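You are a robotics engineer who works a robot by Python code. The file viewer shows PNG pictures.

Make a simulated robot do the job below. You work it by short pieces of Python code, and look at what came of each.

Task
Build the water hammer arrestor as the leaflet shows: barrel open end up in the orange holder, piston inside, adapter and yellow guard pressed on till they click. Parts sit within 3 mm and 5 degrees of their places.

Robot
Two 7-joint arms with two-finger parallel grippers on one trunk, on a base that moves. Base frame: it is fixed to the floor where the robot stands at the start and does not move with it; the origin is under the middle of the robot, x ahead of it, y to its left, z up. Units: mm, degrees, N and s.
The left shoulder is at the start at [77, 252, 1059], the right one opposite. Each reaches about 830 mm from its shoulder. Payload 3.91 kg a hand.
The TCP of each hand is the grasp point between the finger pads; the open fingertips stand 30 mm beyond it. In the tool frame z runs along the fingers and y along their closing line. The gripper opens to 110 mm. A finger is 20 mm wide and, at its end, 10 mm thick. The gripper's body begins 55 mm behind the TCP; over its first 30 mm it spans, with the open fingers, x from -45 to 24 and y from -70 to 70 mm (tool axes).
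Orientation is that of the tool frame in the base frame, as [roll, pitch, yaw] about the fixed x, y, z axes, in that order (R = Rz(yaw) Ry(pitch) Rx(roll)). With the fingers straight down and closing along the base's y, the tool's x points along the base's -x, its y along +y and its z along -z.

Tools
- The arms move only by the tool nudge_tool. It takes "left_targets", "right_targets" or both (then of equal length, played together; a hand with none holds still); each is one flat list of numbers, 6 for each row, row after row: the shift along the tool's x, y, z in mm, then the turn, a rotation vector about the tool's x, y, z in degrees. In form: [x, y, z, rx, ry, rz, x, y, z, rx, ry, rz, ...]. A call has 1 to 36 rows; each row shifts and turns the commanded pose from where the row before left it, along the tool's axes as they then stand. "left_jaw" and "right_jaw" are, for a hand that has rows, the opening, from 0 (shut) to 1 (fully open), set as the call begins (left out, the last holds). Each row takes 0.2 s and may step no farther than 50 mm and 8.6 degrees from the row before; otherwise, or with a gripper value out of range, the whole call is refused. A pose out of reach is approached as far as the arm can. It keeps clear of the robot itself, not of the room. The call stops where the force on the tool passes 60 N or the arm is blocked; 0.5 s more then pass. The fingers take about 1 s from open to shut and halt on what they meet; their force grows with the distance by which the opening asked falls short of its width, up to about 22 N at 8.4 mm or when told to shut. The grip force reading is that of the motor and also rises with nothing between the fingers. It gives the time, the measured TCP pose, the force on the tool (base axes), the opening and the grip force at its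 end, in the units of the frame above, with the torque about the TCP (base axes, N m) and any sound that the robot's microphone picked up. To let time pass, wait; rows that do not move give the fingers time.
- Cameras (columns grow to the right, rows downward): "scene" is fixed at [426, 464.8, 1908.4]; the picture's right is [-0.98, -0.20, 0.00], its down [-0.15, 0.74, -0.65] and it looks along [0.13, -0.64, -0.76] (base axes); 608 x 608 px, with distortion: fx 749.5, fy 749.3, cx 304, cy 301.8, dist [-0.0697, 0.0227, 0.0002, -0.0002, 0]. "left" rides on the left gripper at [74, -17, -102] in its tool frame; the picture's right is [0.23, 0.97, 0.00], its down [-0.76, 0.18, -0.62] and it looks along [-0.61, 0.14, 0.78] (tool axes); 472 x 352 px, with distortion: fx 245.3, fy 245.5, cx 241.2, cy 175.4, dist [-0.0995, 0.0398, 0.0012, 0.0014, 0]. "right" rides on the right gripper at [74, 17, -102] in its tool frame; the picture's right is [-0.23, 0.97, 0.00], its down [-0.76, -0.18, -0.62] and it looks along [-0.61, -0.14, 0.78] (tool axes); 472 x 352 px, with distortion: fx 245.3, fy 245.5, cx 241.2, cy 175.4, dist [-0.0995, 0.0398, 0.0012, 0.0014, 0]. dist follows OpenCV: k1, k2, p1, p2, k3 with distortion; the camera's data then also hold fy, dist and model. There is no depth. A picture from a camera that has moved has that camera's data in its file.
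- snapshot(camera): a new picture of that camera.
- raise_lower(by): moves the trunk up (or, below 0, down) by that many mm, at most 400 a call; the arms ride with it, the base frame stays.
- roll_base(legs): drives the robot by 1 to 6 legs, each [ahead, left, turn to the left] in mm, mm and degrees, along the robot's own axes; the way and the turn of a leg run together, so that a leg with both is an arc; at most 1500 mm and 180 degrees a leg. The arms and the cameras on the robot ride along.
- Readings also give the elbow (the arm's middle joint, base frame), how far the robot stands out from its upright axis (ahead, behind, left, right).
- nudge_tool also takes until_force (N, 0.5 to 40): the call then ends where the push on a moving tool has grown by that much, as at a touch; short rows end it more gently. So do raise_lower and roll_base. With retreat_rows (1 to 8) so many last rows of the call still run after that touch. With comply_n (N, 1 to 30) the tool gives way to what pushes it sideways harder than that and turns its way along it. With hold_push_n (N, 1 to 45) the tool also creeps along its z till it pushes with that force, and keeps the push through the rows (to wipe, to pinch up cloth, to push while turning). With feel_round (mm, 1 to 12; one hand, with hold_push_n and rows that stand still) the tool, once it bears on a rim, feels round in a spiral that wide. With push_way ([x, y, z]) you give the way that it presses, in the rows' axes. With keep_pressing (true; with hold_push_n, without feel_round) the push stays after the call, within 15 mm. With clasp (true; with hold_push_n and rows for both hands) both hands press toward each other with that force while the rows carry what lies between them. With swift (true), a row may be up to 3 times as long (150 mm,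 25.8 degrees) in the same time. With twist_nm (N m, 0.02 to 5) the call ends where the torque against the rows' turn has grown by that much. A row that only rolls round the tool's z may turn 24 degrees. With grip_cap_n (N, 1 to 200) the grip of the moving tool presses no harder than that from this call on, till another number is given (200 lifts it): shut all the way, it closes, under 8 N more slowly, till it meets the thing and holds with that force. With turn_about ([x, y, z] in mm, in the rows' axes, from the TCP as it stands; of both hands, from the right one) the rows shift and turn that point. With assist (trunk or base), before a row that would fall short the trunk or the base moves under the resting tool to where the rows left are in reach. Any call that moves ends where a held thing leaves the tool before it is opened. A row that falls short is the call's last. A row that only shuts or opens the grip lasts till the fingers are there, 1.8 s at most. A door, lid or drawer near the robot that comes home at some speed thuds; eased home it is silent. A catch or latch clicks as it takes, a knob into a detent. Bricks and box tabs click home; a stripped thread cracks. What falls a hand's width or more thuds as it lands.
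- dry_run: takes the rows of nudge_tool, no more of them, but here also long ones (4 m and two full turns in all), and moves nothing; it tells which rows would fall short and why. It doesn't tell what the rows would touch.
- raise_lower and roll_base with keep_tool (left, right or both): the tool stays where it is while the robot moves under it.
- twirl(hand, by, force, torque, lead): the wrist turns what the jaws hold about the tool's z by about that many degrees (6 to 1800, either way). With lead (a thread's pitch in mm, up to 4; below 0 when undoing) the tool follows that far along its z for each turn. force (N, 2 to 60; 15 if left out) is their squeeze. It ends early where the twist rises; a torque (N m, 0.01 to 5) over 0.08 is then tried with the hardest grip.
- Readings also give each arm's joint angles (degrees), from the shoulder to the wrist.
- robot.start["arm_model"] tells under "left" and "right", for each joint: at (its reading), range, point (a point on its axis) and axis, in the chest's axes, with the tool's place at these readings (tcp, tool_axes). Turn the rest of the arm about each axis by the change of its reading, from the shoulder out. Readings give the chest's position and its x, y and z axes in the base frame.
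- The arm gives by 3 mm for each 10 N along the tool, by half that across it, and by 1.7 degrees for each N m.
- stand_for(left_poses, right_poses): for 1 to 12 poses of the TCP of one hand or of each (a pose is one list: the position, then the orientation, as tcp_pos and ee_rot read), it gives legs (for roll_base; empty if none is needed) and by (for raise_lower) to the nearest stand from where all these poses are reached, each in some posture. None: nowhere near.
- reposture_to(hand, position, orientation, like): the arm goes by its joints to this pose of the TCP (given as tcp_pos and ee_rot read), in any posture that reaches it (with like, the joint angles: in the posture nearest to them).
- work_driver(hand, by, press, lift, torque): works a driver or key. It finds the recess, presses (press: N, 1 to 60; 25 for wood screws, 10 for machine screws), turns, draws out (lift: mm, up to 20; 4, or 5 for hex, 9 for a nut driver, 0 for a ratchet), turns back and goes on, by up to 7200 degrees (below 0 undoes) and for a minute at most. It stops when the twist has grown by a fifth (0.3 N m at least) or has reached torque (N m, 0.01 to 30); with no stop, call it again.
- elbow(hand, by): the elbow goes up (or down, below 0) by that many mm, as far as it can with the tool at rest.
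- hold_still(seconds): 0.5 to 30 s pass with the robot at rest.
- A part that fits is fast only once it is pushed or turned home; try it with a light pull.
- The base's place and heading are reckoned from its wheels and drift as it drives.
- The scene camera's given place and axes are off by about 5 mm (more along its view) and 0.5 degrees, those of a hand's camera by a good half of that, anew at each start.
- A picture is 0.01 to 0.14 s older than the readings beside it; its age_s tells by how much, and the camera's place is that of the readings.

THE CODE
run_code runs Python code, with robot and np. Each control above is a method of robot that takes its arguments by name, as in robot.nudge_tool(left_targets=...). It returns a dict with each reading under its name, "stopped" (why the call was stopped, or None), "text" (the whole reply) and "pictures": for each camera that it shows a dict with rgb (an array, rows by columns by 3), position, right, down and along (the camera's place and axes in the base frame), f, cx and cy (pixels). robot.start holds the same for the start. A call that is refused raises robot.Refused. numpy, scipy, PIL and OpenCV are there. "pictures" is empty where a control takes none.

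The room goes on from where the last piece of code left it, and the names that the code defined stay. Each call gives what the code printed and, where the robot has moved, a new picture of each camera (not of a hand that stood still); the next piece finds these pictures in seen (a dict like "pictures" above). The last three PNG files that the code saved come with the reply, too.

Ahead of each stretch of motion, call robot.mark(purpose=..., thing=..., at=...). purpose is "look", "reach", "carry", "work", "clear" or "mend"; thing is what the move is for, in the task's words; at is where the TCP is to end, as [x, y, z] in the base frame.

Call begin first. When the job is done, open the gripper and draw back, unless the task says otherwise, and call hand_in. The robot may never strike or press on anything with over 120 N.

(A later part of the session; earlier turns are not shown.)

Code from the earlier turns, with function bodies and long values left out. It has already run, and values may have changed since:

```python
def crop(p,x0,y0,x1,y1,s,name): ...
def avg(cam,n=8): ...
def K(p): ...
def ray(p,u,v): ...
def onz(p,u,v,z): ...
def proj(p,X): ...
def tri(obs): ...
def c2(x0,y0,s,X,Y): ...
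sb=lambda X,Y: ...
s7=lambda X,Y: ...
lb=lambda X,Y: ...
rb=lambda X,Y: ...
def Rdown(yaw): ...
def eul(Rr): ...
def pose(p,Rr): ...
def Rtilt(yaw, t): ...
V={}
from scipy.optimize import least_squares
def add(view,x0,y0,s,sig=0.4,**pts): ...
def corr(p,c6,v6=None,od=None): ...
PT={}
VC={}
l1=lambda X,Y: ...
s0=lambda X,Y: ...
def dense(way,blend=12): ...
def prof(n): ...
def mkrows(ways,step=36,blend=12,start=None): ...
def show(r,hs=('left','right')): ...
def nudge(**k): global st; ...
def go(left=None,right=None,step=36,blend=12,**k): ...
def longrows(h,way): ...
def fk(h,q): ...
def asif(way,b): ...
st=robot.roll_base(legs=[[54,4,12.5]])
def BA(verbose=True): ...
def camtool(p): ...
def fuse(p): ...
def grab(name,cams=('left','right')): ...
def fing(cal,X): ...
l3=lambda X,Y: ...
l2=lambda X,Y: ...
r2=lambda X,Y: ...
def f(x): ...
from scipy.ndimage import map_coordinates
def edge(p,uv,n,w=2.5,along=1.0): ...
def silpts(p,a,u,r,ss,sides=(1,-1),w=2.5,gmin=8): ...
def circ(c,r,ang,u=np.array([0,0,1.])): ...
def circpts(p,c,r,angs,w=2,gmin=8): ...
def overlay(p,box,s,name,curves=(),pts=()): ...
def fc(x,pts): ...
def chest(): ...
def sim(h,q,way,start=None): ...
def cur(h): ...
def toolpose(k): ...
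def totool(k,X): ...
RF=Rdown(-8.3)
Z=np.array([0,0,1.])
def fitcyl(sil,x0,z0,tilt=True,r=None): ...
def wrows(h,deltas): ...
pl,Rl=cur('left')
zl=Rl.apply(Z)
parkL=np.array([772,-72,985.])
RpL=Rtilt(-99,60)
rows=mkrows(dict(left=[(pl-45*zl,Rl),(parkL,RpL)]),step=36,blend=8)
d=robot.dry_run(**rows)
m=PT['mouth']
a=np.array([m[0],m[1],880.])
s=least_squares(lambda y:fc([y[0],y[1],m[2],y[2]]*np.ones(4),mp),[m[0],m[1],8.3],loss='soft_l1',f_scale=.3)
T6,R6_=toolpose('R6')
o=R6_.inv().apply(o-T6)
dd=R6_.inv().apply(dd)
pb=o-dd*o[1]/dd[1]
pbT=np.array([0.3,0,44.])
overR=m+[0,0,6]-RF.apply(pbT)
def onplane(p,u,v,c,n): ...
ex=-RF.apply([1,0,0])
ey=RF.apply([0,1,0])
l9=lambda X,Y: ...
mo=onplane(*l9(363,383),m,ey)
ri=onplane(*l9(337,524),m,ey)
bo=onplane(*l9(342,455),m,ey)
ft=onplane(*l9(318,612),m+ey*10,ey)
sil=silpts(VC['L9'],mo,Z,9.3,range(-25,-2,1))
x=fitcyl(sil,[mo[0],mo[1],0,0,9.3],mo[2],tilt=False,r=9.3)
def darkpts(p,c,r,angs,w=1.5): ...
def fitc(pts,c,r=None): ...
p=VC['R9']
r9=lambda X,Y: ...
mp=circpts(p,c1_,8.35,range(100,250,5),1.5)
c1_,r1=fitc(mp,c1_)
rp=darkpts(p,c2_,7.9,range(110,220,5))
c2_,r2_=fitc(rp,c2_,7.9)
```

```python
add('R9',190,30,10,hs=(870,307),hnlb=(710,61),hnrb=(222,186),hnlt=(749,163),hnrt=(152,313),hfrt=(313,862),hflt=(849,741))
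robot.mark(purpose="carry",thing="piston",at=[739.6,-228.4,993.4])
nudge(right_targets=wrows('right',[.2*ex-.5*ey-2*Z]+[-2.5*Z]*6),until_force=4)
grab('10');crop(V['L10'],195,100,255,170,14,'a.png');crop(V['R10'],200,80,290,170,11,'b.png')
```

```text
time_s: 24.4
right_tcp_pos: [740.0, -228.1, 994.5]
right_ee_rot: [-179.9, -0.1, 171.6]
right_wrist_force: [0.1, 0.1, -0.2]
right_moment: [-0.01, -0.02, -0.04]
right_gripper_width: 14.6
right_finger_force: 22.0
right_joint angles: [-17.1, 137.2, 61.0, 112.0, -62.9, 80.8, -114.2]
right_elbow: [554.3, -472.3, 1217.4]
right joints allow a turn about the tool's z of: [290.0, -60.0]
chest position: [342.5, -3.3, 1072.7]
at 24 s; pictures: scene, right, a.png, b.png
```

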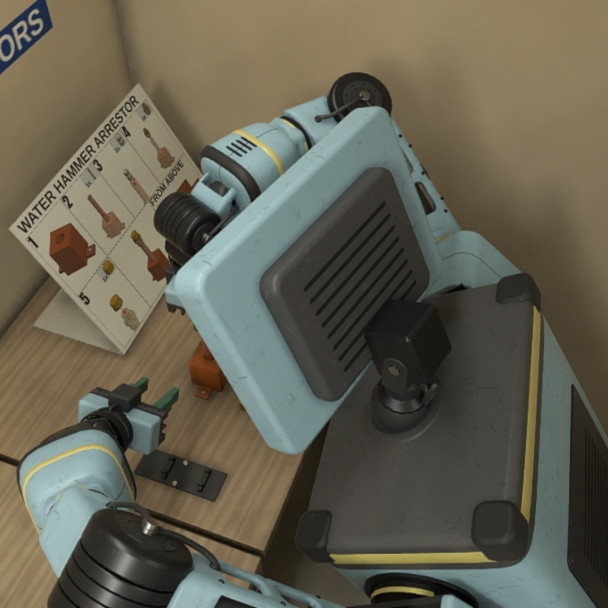

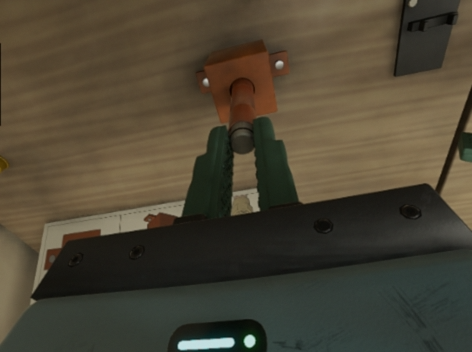

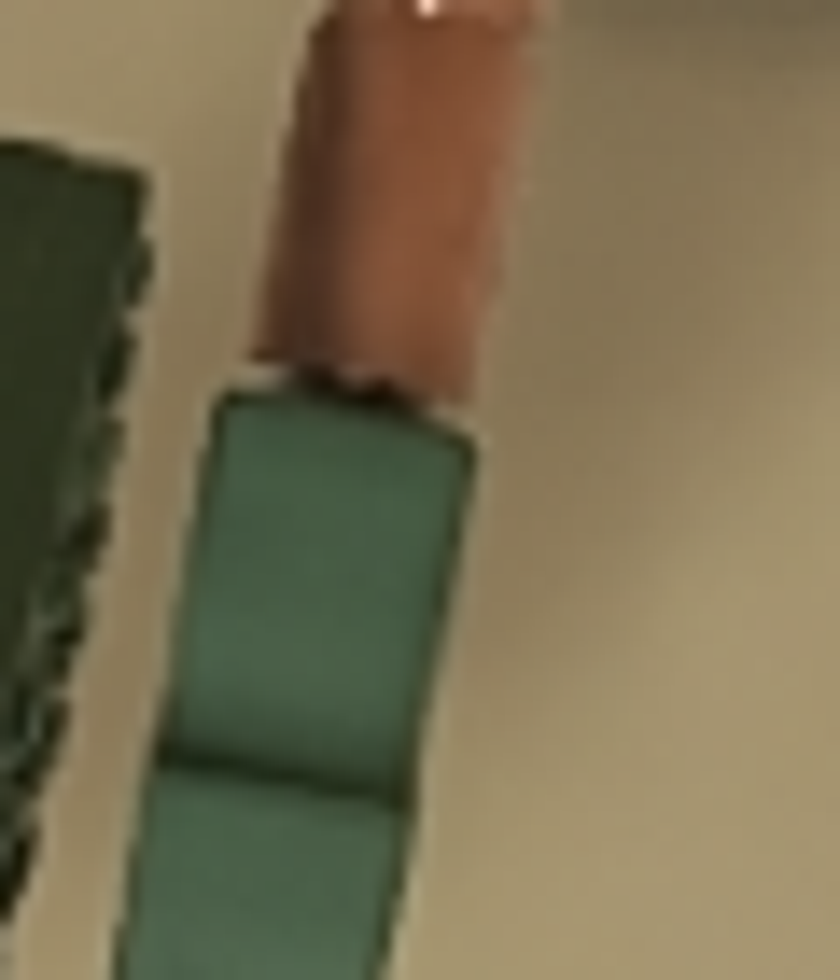

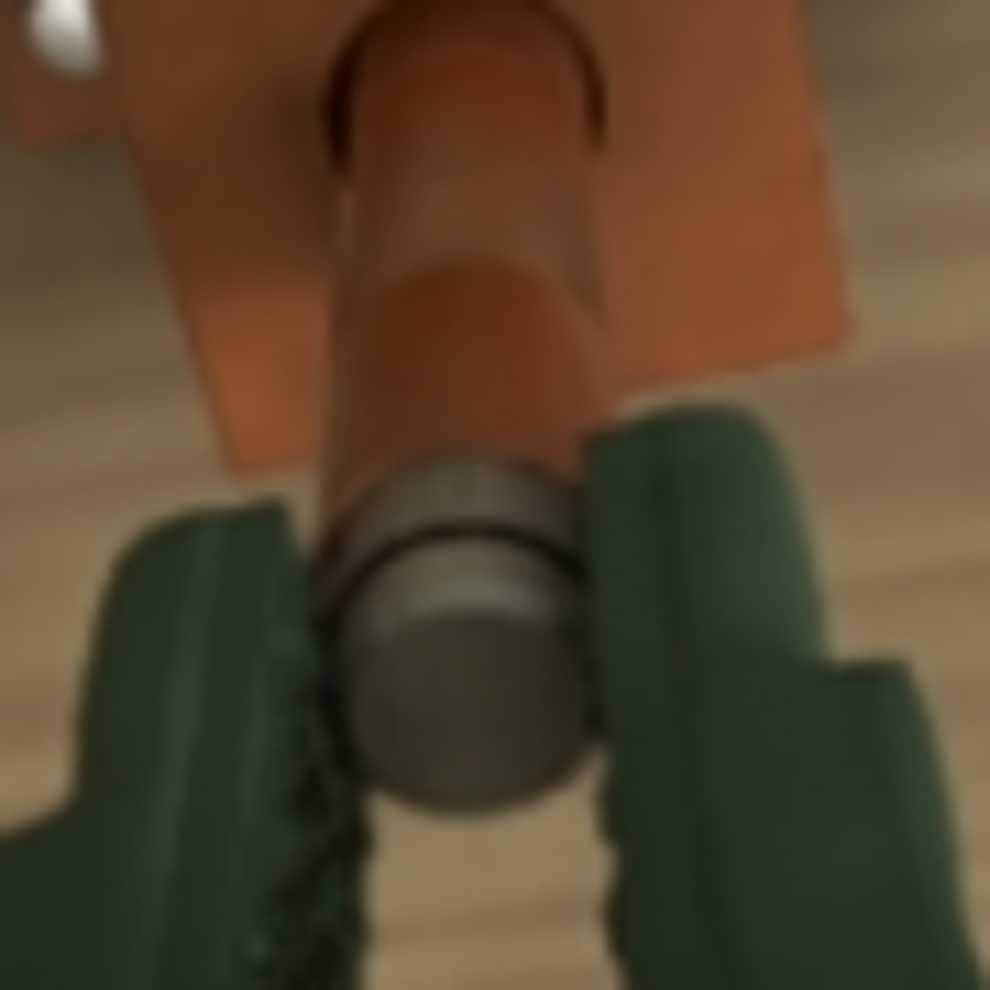

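```python
robot.mark(purpose="clear",thing="piston",at=[740,-228,994.5])
nudge(right_targets=[0]*6,right_jaw=.44)
grab('11');crop(V['L11'],195,100,255,170,10,'a.png');crop(V['R11'],200,80,290,170,11,'b.png')
BA(False)
l1=lambda X,Y:(VC['L1'],)+c2(130,40,7,X,Y)
for zz in (843,):
    Hx=np.array([onz(*l1(X,Y),zz) for X,Y in[(354,80),(419,124),(415,200),(352,231),(292,183),(293,107)]]);c=Hx.mean(0)
    print(c,np.linalg.norm(Hx-c,axis=1),np.degrees(np.arctan2(*(Hx-c)[:,1::-1].T))%60,PT['ad'])
print('holder yaw',[np.degrees(np.arctan2(*(PT[a]-PT[b])[1::-1])) for a,b in(('hflt','hnlt'),('hfrt','hnrt'))])
```

```text
time_s: 25.1
right_tcp_pos: [740.3, -228.2, 994.6]
right_ee_rot: [-179.9, -0.1, 171.6]
right_wrist_force: [0.6, -0.1, -0.2]
right_mean force: [-0.27, -0.11, 0.19]
right_moment: [0.01, 0.0, 0.02]
right_gripper_width: 48.8
right_finger_force: 0.0
right_joint angles: [-17.1, 137.2, 61.0, 111.9, -62.9, 80.8, -114.3]
right_elbow: [554.3, -472.3, 1217.4]
right joints allow a turn about the tool's z of: [290.0, -60.0]
chest position: [342.5, -3.4, 1072.7]
[ 667.41 -181.39  843.  ] [15.69 16.35 15.85 16.71 15.83 15.85] [50.88 50.91 49.71 49.01 49.59 47.87] [ 667.39 -181.75  855.86]
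holder yaw [np.float64(-8.321859426901247), np.float64(-8.23984407870009)]
at 25 s; pictures: scene, right, a.png, b.png
```

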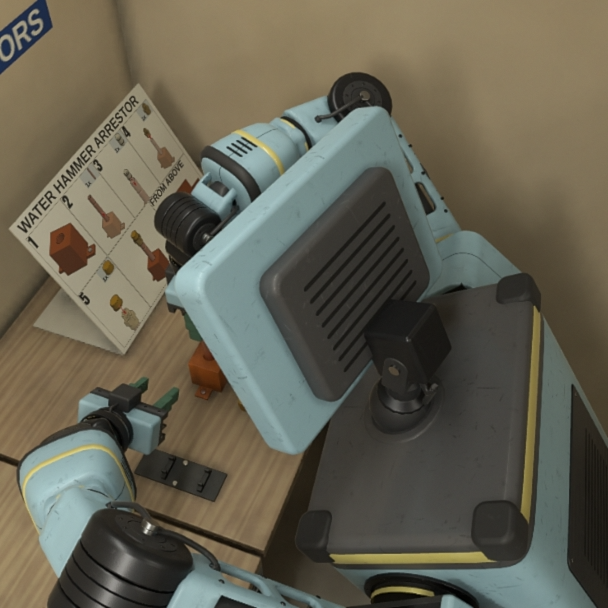

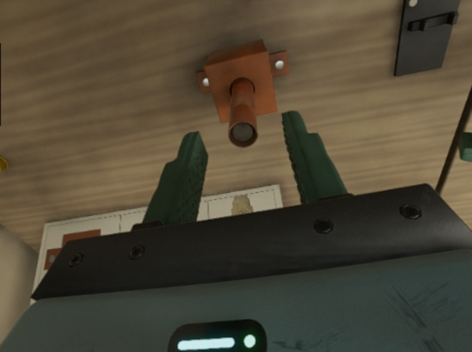

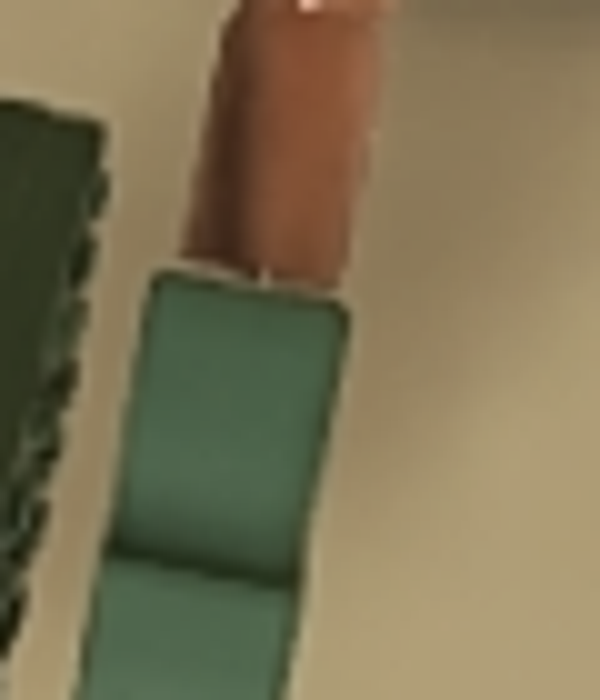

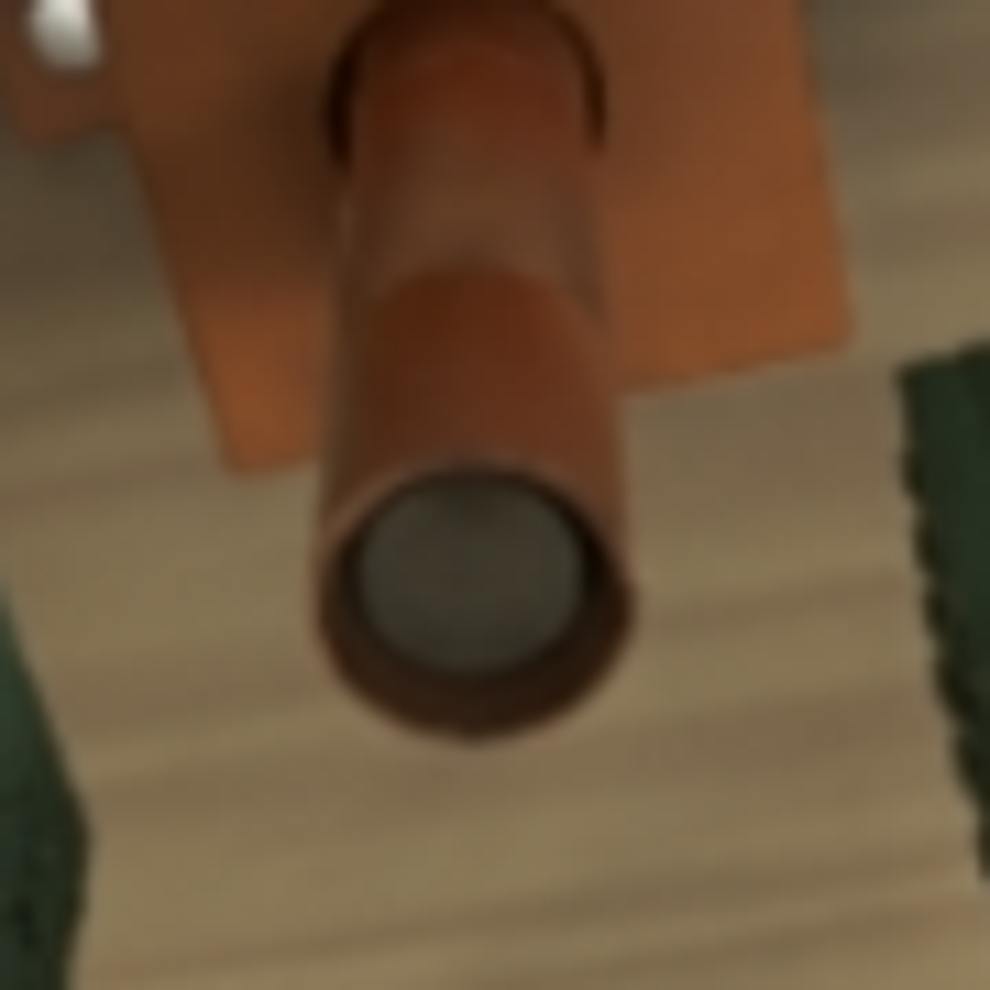

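```python
RA=Rdown(-10.3);ad=np.array([667.4,-181.6,0]);pr,_=cur('right')
way=[(pr+[-8,4,9],RF),([690,-196,1000],RA),(ad+[0,0,955],RA),(ad+[0,0,895],RA)]
rows=mkrows(dict(right=way),step=32,blend=10);d=robot.dry_run(**rows);print(d['text'])
print(robot.dry_run(right_targets=longrows('right',way+[(ad+[0,0,860],RA),(ad+[0,0,1015],RA),([740,-228,1012],RF),([740,-228,975],RF)]))['text'])
if d['text'].startswith('every'):
    robot.mark(purpose="reach",thing="adapter",at=[667.4,-181.6,895])
    nudge(**rows);grab('12');crop(V['R12'],180,70,310,200,8,'a.png');crop(V['L12'],130,0,290,140,7,'b.png')
```

```text
every row is in reach
every row is in reach
time_s: 27.2
right_tcp_pos: [667.0, -182.3, 895.5]
right_ee_rot: [-179.9, 0.1, 169.7]
right_wrist_force: [-0.2, -0.2, 0.4]
right_moment: [0.0, -0.01, -0.01]
right_gripper_width: 48.8
right_finger_force: 0.0
right_joint angles: [-25.5, 140.0, 59.5, 130.0, -76.1, 68.7, -90.9]
right_elbow: [584.8, -459.9, 1191.4]
right joints allow a turn about the tool's z of: [260.0, -80.0]
chest position: [342.9, -4.8, 1070.3]
at 27 s; pictures: scene, right, a.png, b.png
```

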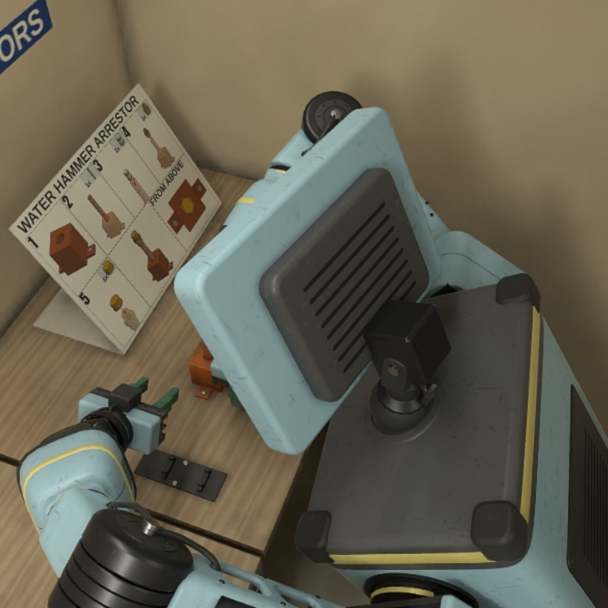

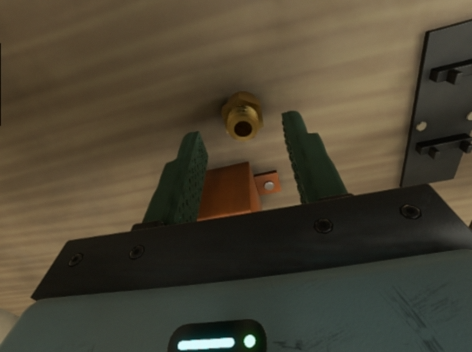

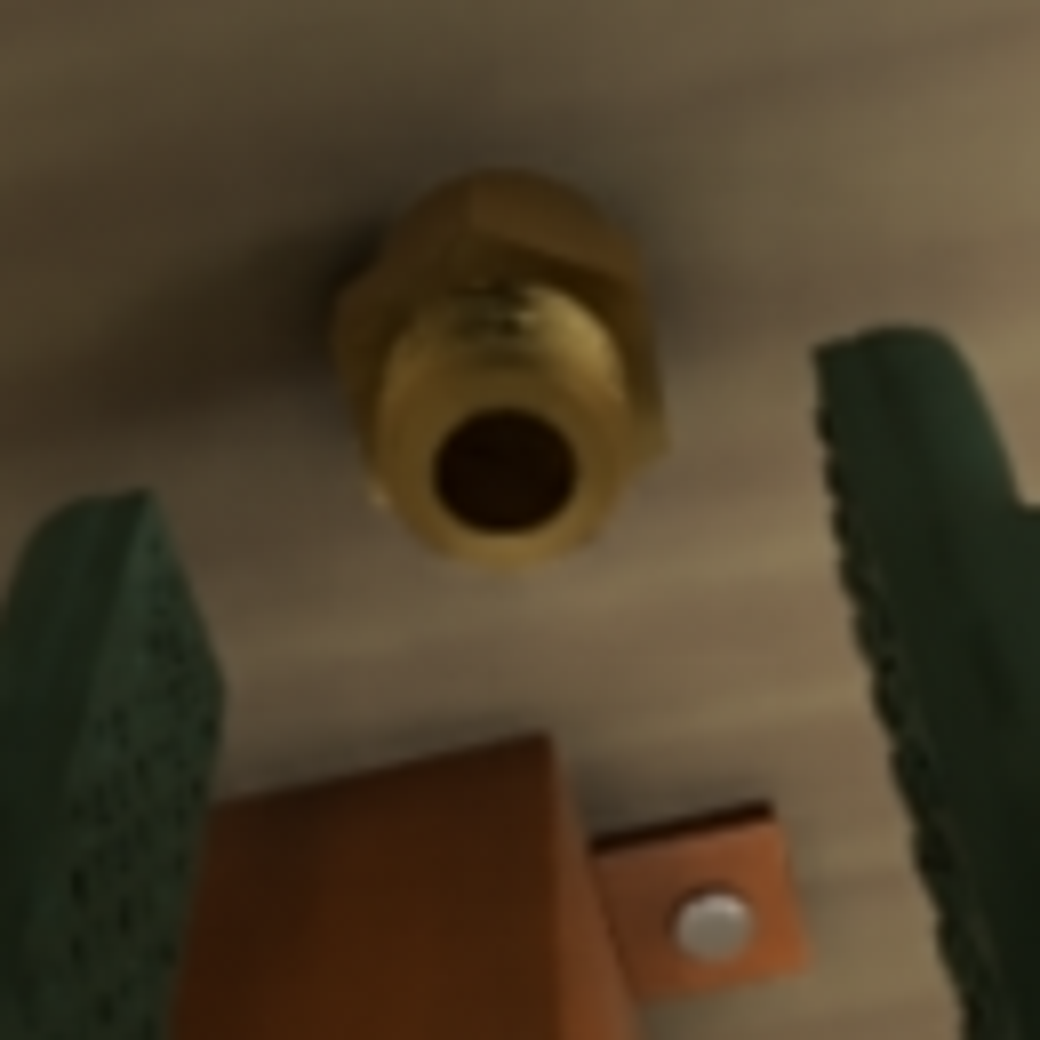

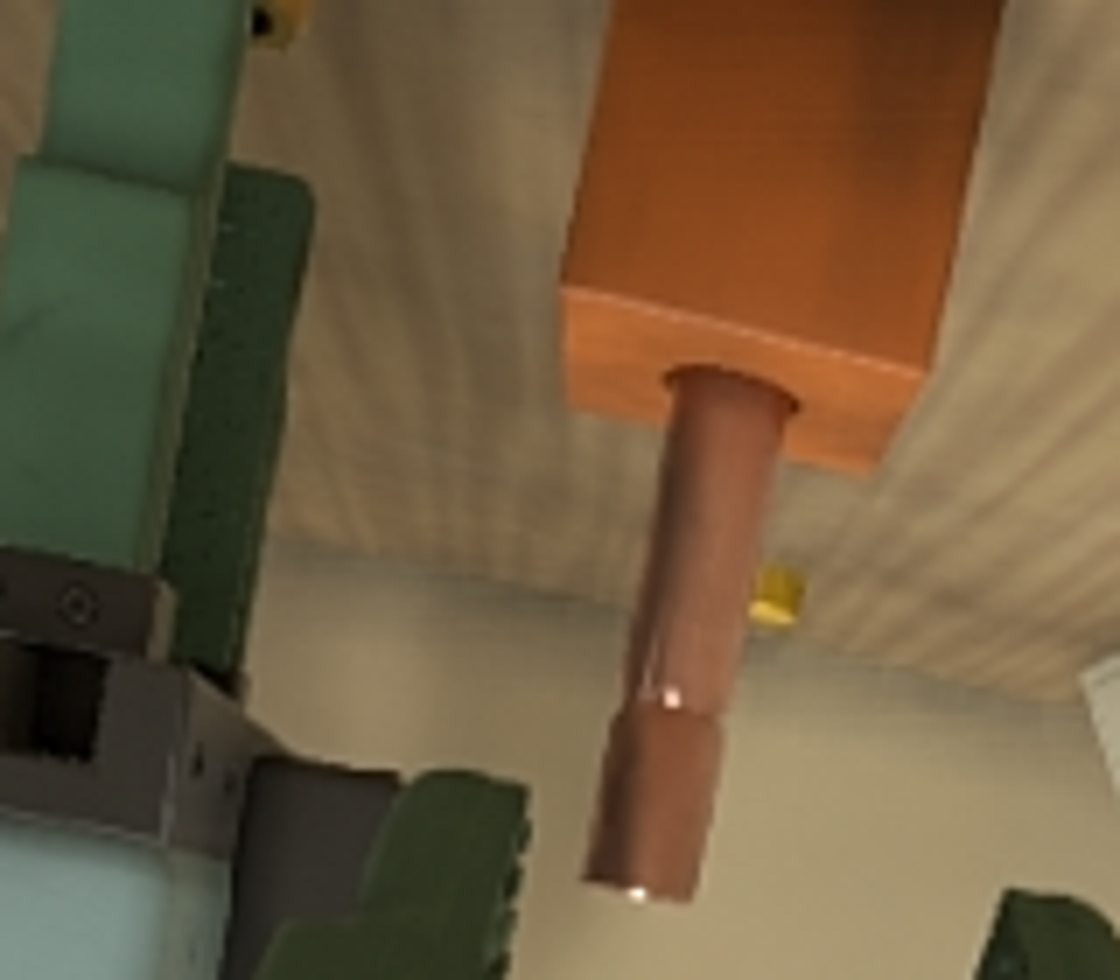

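```python
add('R12',180,70,8,ad=(506,470),hs=(713,926),hnlb=(551,731))
BA(False);c=PT['ad'];print(c,totool('R12',c),toolpose('R12')[0])
def hexa(c,z,r=16,y=-10.3):
    v=circ([c[0],c[1],z],r,y+np.arange(7)*60);return np.concatenate([np.linspace(v[i],v[i+1],12) for i in range(6)])
cv=[hexa(c,843),hexa(c,833),circ([c[0],c[1],820.3],12.5,range(0,360,6)),circ(c,10,range(0,360,6))]
pp=dict(VC['R12']);pp['rgb']=np.clip(pp['rgb']*1.8,0,255).astype(np.uint8)
overlay(pp,(210,80,275,150),14,'a.png',cv);overlay(VC['L3'],(0,0,100,50),10,'b.png',cv);overlay(VC['S0'],(230,380,262,418),24,'c.png',cv)
```

```text
[ 667.27 -181.76  855.68] [ 0.05  0.45 39.52] [ 667.2  -182.13  895.21]
at 27 s; pictures: a.png, b.png, c.png
```

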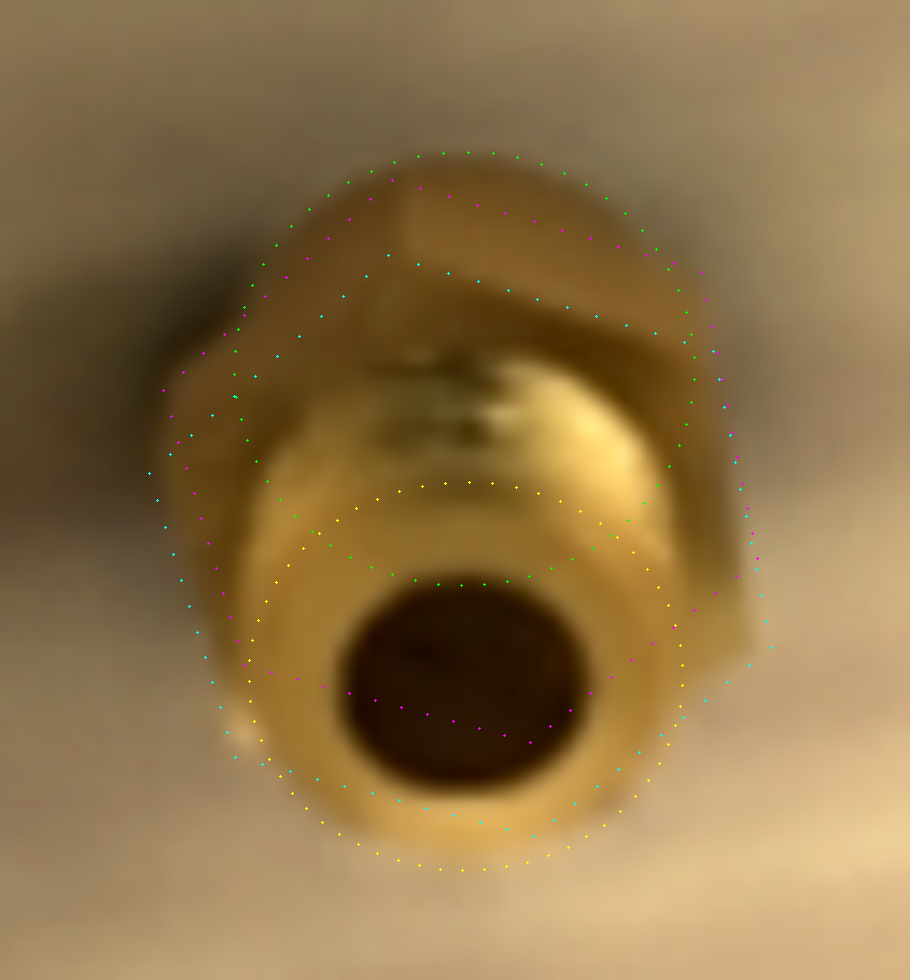

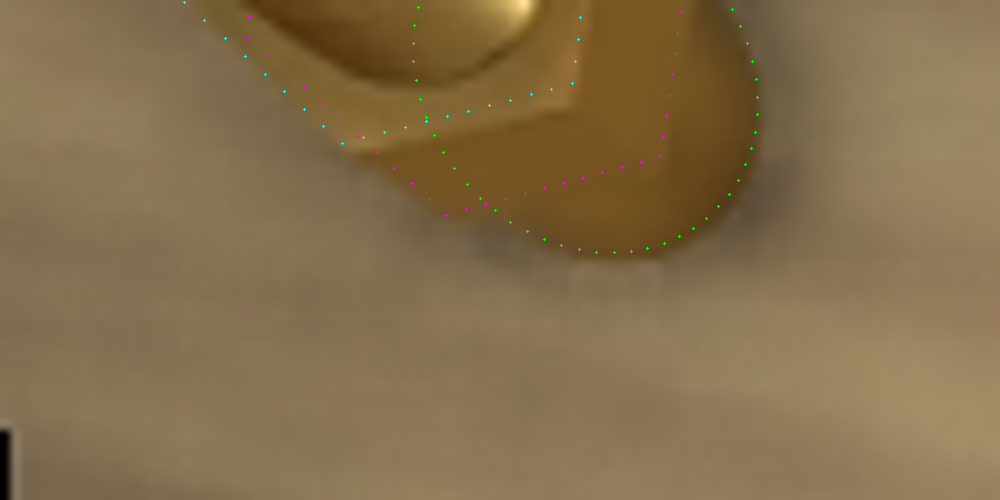

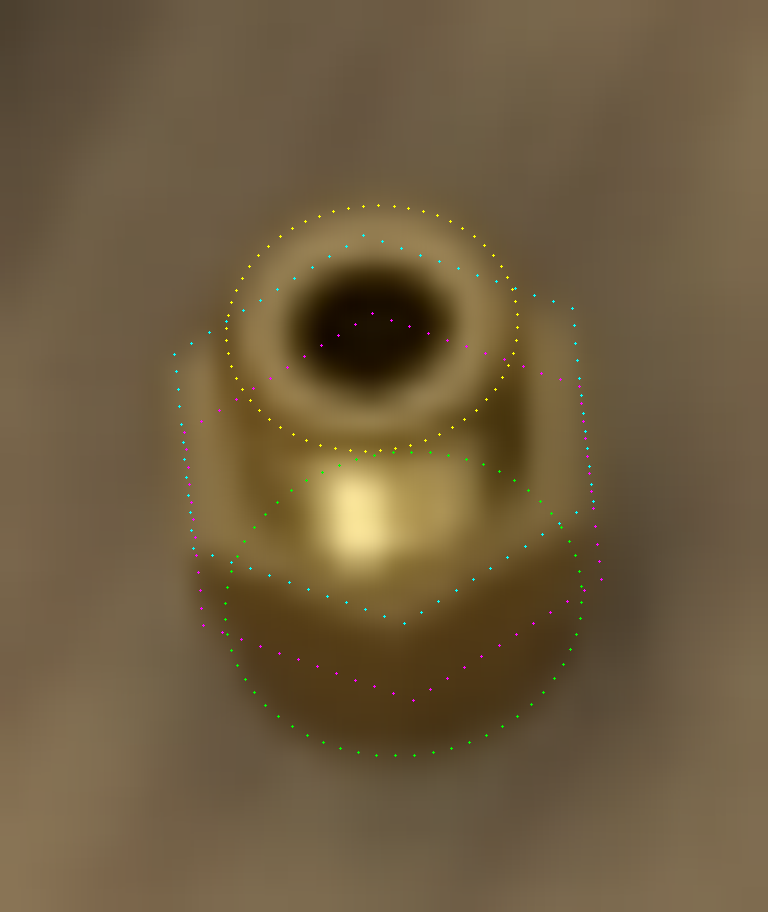

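```python
RA=Rdown(-12.2);gA=np.array([667.4,-181.7,860.5])
robot.mark(purpose="reach",thing="adapter",at=list(map(float,gA)))
go(right=[(gA,RA)],step=14)
nudge(right_targets=[0]*6,right_jaw=0)
grab('13',('right',))
if 24<st['right_gripper_width']<29:
    pr,_=cur('right');overA=np.array([739.4,-228.2,961.2+40.3+6])
    robot.mark(purpose="carry",thing="adapter",at=list(map(float,overA)))
    go(right=[([pr[0],pr[1],985],RA),([695,-199,1020],RF),(overA,RF)],step=32,blend=12)
    grab('14');crop(V['L14'],195,100,255,170,14,'a.png');crop(V['R14'],200,80,290,170,11,'b.png');crop(V['R13'],200,80,290,170,11,'c.png')
```

```text
time_s: 28.5
right_tcp_pos: [668.1, -183.0, 859.9]
right_ee_rot: [179.7, 0.0, 168.0]
right_wrist_force: [-0.5, -0.3, 0.7]
right_moment: [0.03, -0.02, -0.02]
right_gripper_width: 48.8
right_finger_force: 0.0
right_joint angles: [-32.0, 139.5, 59.4, 130.0, -83.0, 67.5, -87.0]
right_elbow: [594.5, -461.8, 1159.3]
right joints allow a turn about the tool's z of: [260.0, -80.0]
chest position: [342.3, -3.8, 1070.8]
time_s: 29.0
right_tcp_pos: [668.0, -183.1, 859.7]
right_ee_rot: [179.7, 0.0, 168.0]
right_wrist_force: [0.3, -0.5, -0.4]
right_mean force: [0.06, -0.04, 0.05]
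right_moment: [-0.02, 0.02, 0.01]
right_gripper_width: 26.4
right_finger_force: 21.7
right_joint angles: [-32.0, 139.6, 59.3, 130.0, -83.0, 67.5, -87.0]
right_elbow: [594.5, -461.8, 1159.3]
right joints allow a turn about the tool's z of: [260.0, -80.0]
chest position: [342.4, -3.9, 1070.8]
time_s: 31.5
right_tcp_pos: [739.6, -228.1, 1007.4]
right_ee_rot: [-179.9, -0.3, 171.4]
right_wrist_force: [0.4, -0.3, 0.8]
right_moment: [0.0, 0.04, 0.02]
right_gripper_width: 26.4
right_finger_force: 22.1
right_joint angles: [-21.6, 135.7, 69.1, 110.5, -64.4, 86.8, -112.5]
right_elbow: [557.6, -478.1, 1201.5]
right joints allow a turn about the tool's z of: [290.0, -60.0]
chest position: [342.4, -3.8, 1070.7]
at 31 s; pictures: scene, right, a.png, b.png, c.png
```

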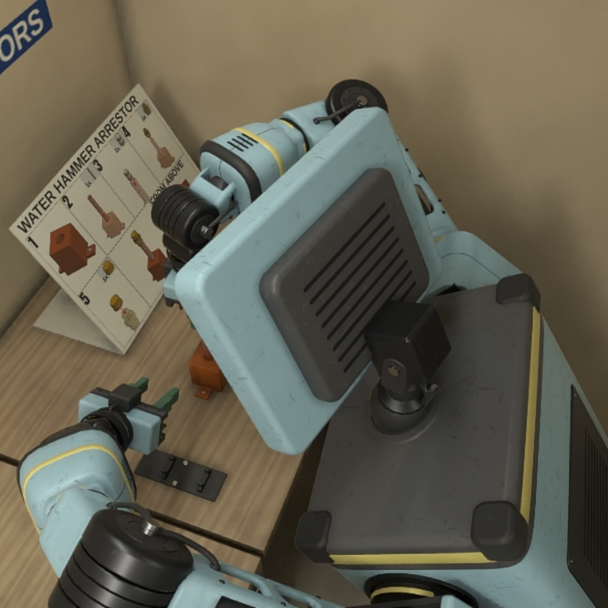

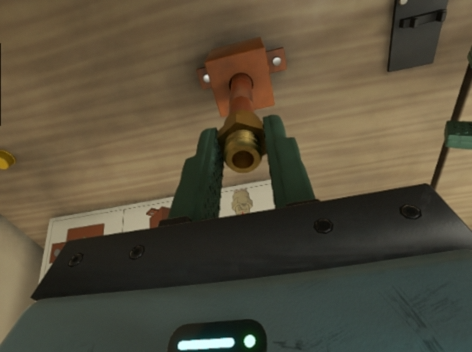

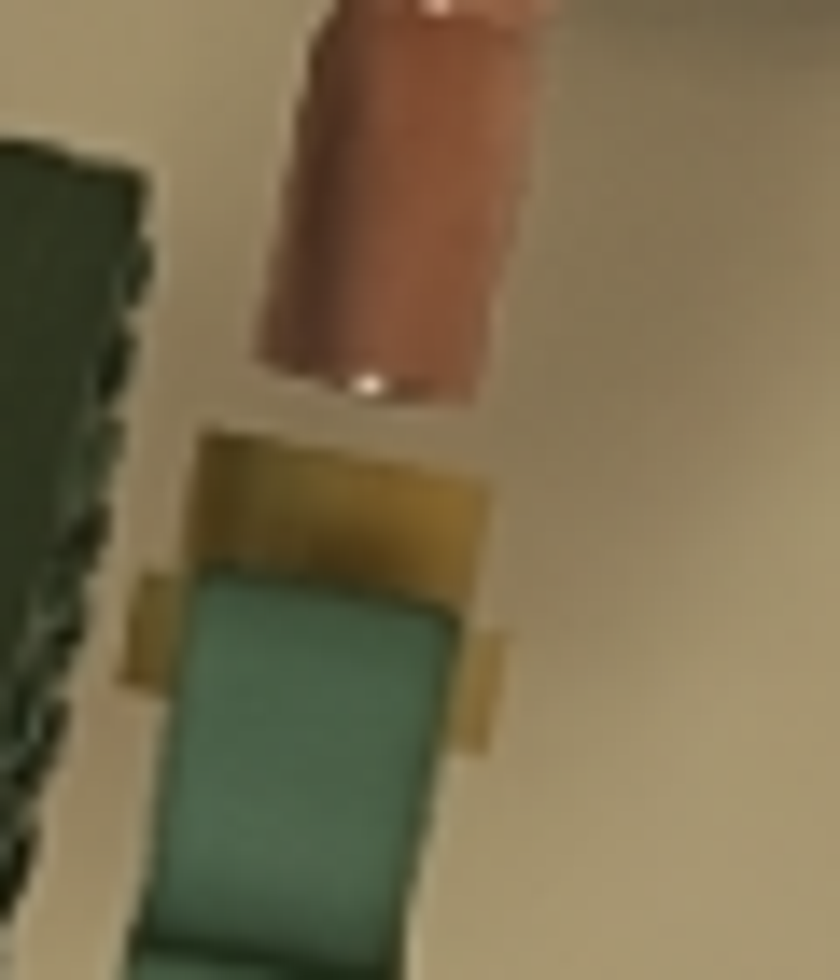

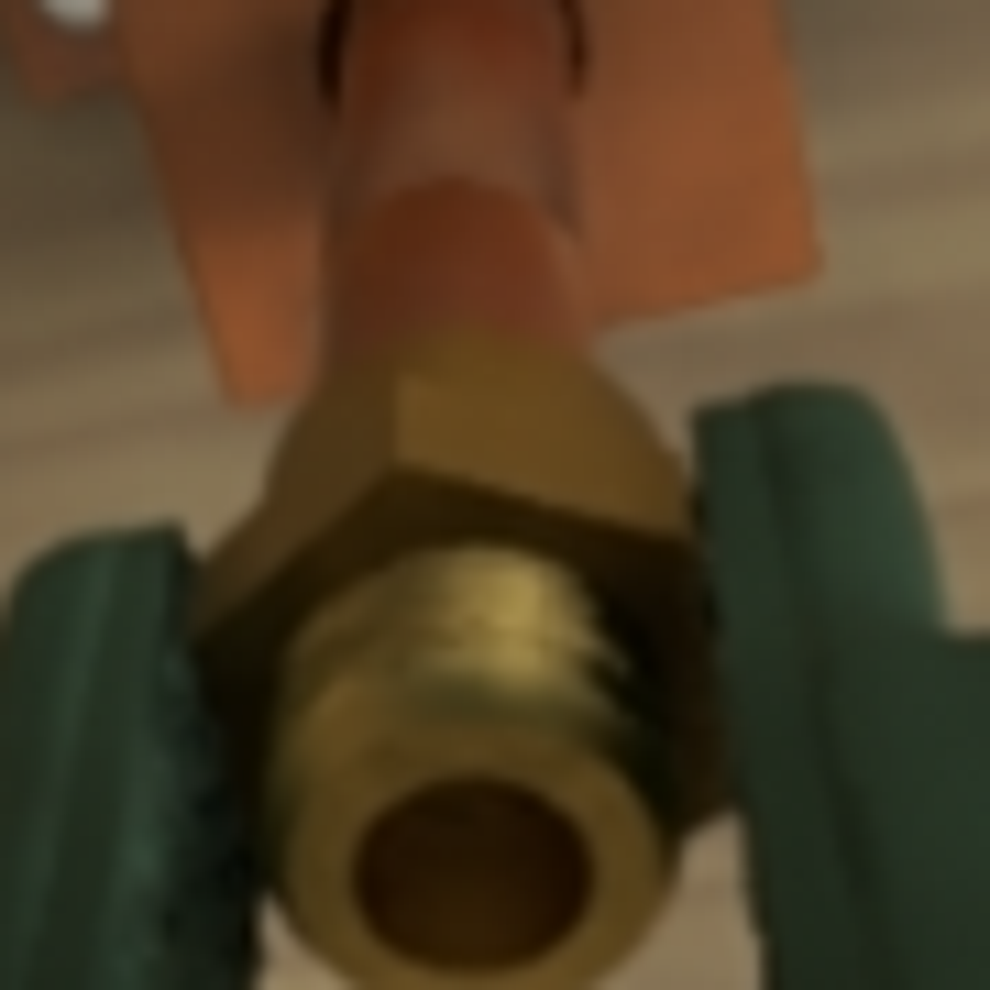

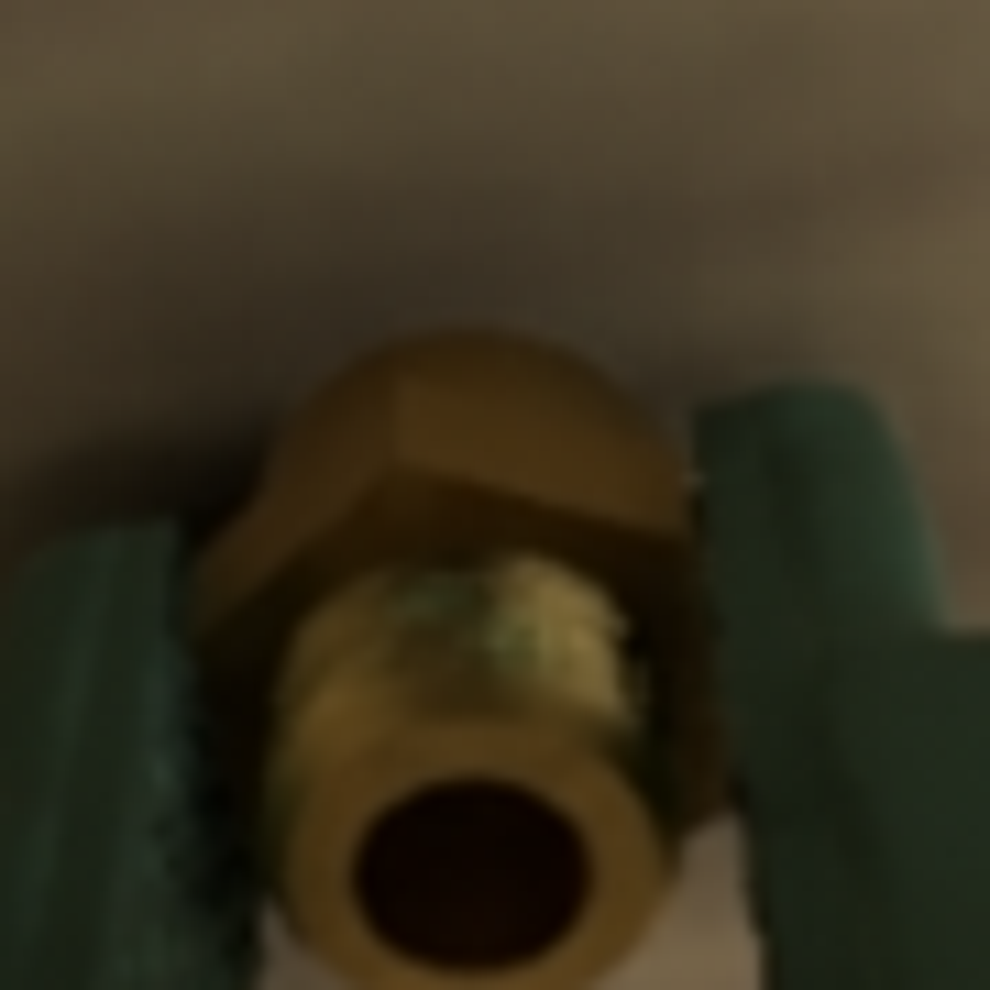

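```python
def lat(p,a,r,ss,n,e,w=1.5):
    # centre line of an upright cylinder, on the plane through a with normal n, measured along e
    out=[]
    for s_ in ss:
        q=silpts(p,a,Z,r,[s_],w=w,gmin=3)
        if len(q)==2:
            d=ray(*q[0])[1]+ray(*q[1])[1];o=p['position'];X=o+d*((a-o)@n)/(d@n)
            out.append([(X-a)@e,np.linalg.norm(ray(*q[0])[1]-ray(*q[1])[1])*np.linalg.norm(X-o)/2])
    return np.median(out,0),np.std(out,0)
p=VC['L14'];l9=lambda X,Y:(p,)+c2(195,100,14,X,Y)
mo=onplane(*l9(364,383),m,ey);print(mo,'skirt',onplane(*l9(349,456),m,ey)-mo,'hex',onplane(*l9(316,660),m,ey)-mo)
print('x barrel',lat(p,mo,9.3,range(-14,-2),ey,ex),'x skirt',lat(p,mo,12.5,np.arange(8,15,.5),ey,ex))
p=VC['R14'];T,Rr=toolpose('R14')
print('y barrel',lat(p,m,9.3,range(-24,-10),ex,ey),lat(p,m,9.3,range(-70,-35,2),ex,ey))
top=onz(p,*c2(200,80,11,474,876),T[2]-4.3);print('adapter top',top,(top-m)@ex,(top-m)@ey,totool('R14',top),'T',T,'axis',Rr.apply(Z)*57.3)
q=VC['R13'];T3,R3=toolpose('R13');b0=T3+R3.apply([.5,0,39.6]);sp=circpts(q,b0,12.5,range(110,215,5),1.5,2);b,_=fitc(sp,b0,12.5);print('skirt in tool',totool('R13',b));b=T+Rr.apply(totool('R13',b));print((b-m)@ex,(b-m)@ey)
```

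```text
[ 739.21 -227.63  961.26] skirt [-0.1   0.01  6.1 ] hex [ 0.32 -0.05 23.11]
x barrel (array([0.11, 9.24]), array([0.15, 0.17])) x skirt (array([-0.12, 12.27]), array([0.06, 0.04]))
y barrel (array([-0.44,  9.45]), array([0.37, 0.41])) (array([-0.73,  9.48]), array([0.5 , 0.69]))
adapter top [ 739.79 -227.34 1003.55] -0.06376058892775256 0.3720735394086689 [0.39 0.29 4.3 ] T [ 740.15 -227.68 1007.85] axis [ -0.32  -0.03 -57.3 ]
skirt in tool [ 0.57  0.27 39.6 ]
-0.4402507924577778 0.3076084711141685
at 31 s; pictures: none, as the robot has not moved
```

```python
robot.mark(purpose="work",thing="adapter",at=[739.8,-228.7,988])
nudge(right_targets=wrows('right',[.25*ex-.7*ey-2.5*Z]+[-2*Z]*12),until_force=7)
grab('15');crop(V['L15'],195,90,255,160,14,'a.png');crop(V['R15'],200,80,290,170,11,'b.png')
```

```text
time_s: 33.6
right_tcp_pos: [739.9, -227.1, 997.2]
right_ee_rot: [-179.9, -0.3, 171.4]
right_wrist_force: [0.0, -0.5, -2.2]
right_moment: [-0.02, -0.02, 0.01]
right_gripper_width: 26.4
right_finger_force: 22.1
right_joint angles: [-22.2, 135.5, 68.2, 111.4, -65.3, 85.5, -112.2]
right_elbow: [561.2, -477.6, 1200.7]
right joints allow a turn about the tool's z of: [290.0, -60.0]
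chest position: [342.4, -3.9, 1070.6]
stopped in row 8 (right hand): the force on the tool changed by as much as was asked; the commanded pose now lies on the row's line, as far along as the tool got
at 34 s; pictures: scene, right, a.png, b.png
```

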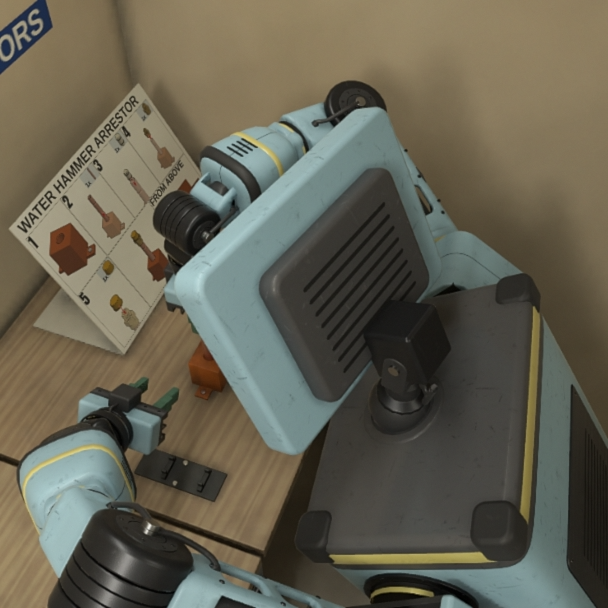

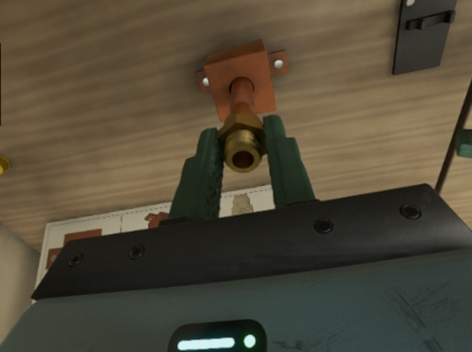

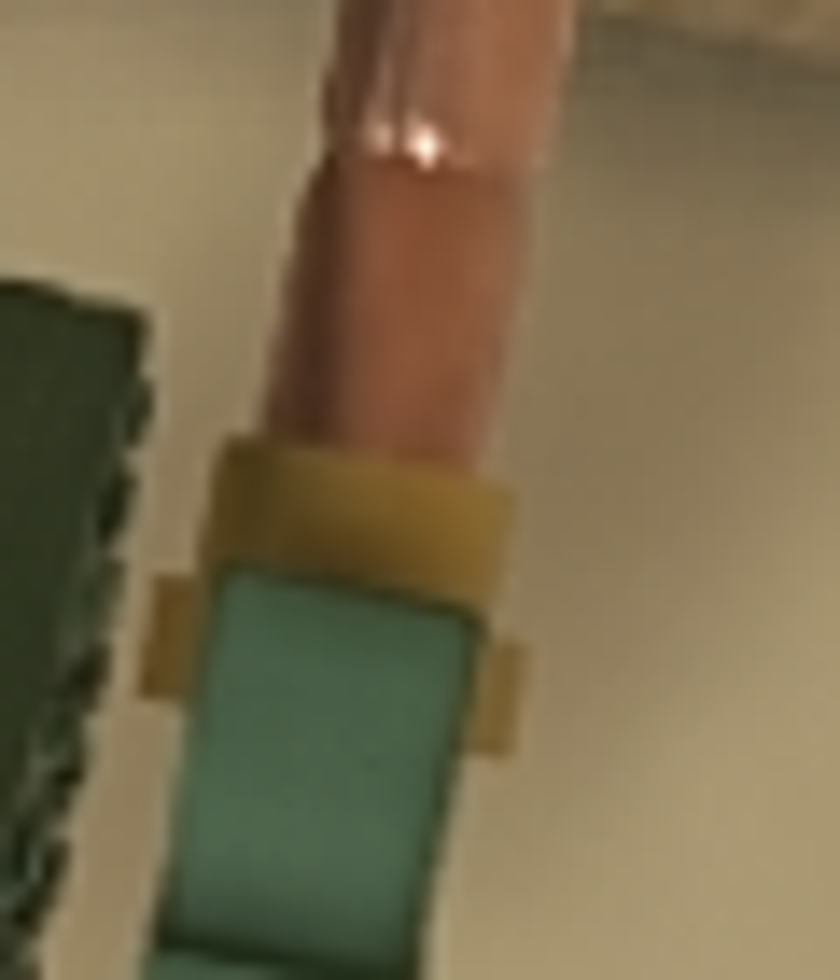

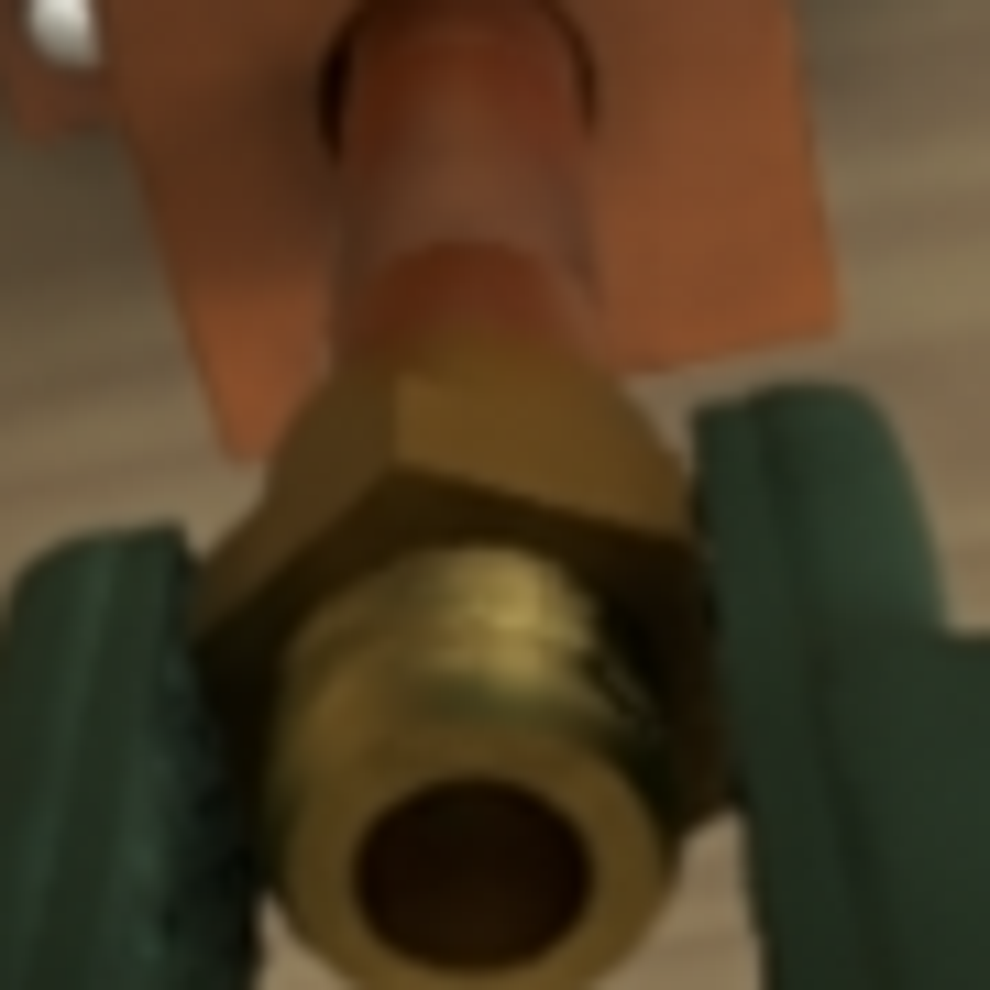

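```python
nudge(right_targets=wrows('right',[-.25*ey-1.5*Z]*2+[-1.5*Z]*14),until_force=32)
grab('16');crop(V['L16'],195,90,255,160,14,'a.png');crop(V['R16'],200,80,290,180,11,'b.png')
```

```text
time_s: 37.0
right_tcp_pos: [738.5, -228.0, 984.3]
right_ee_rot: [179.9, 0.6, 171.6]
right_wrist_force: [-0.1, -0.4, 21.0]
right_moment: [-0.06, 0.02, -0.03]
right_gripper_width: 26.0
right_finger_force: 22.3
right_joint angles: [-22.8, 135.1, 67.1, 112.9, -67.2, 83.4, -111.8]
right_elbow: [561.1, -479.6, 1196.3]
right joints allow a turn about the tool's z of: [290.0, -60.0]
chest position: [342.5, -4.2, 1071.6]
heard: snap
at 37 s; pictures: scene, right, a.png, b.png
```

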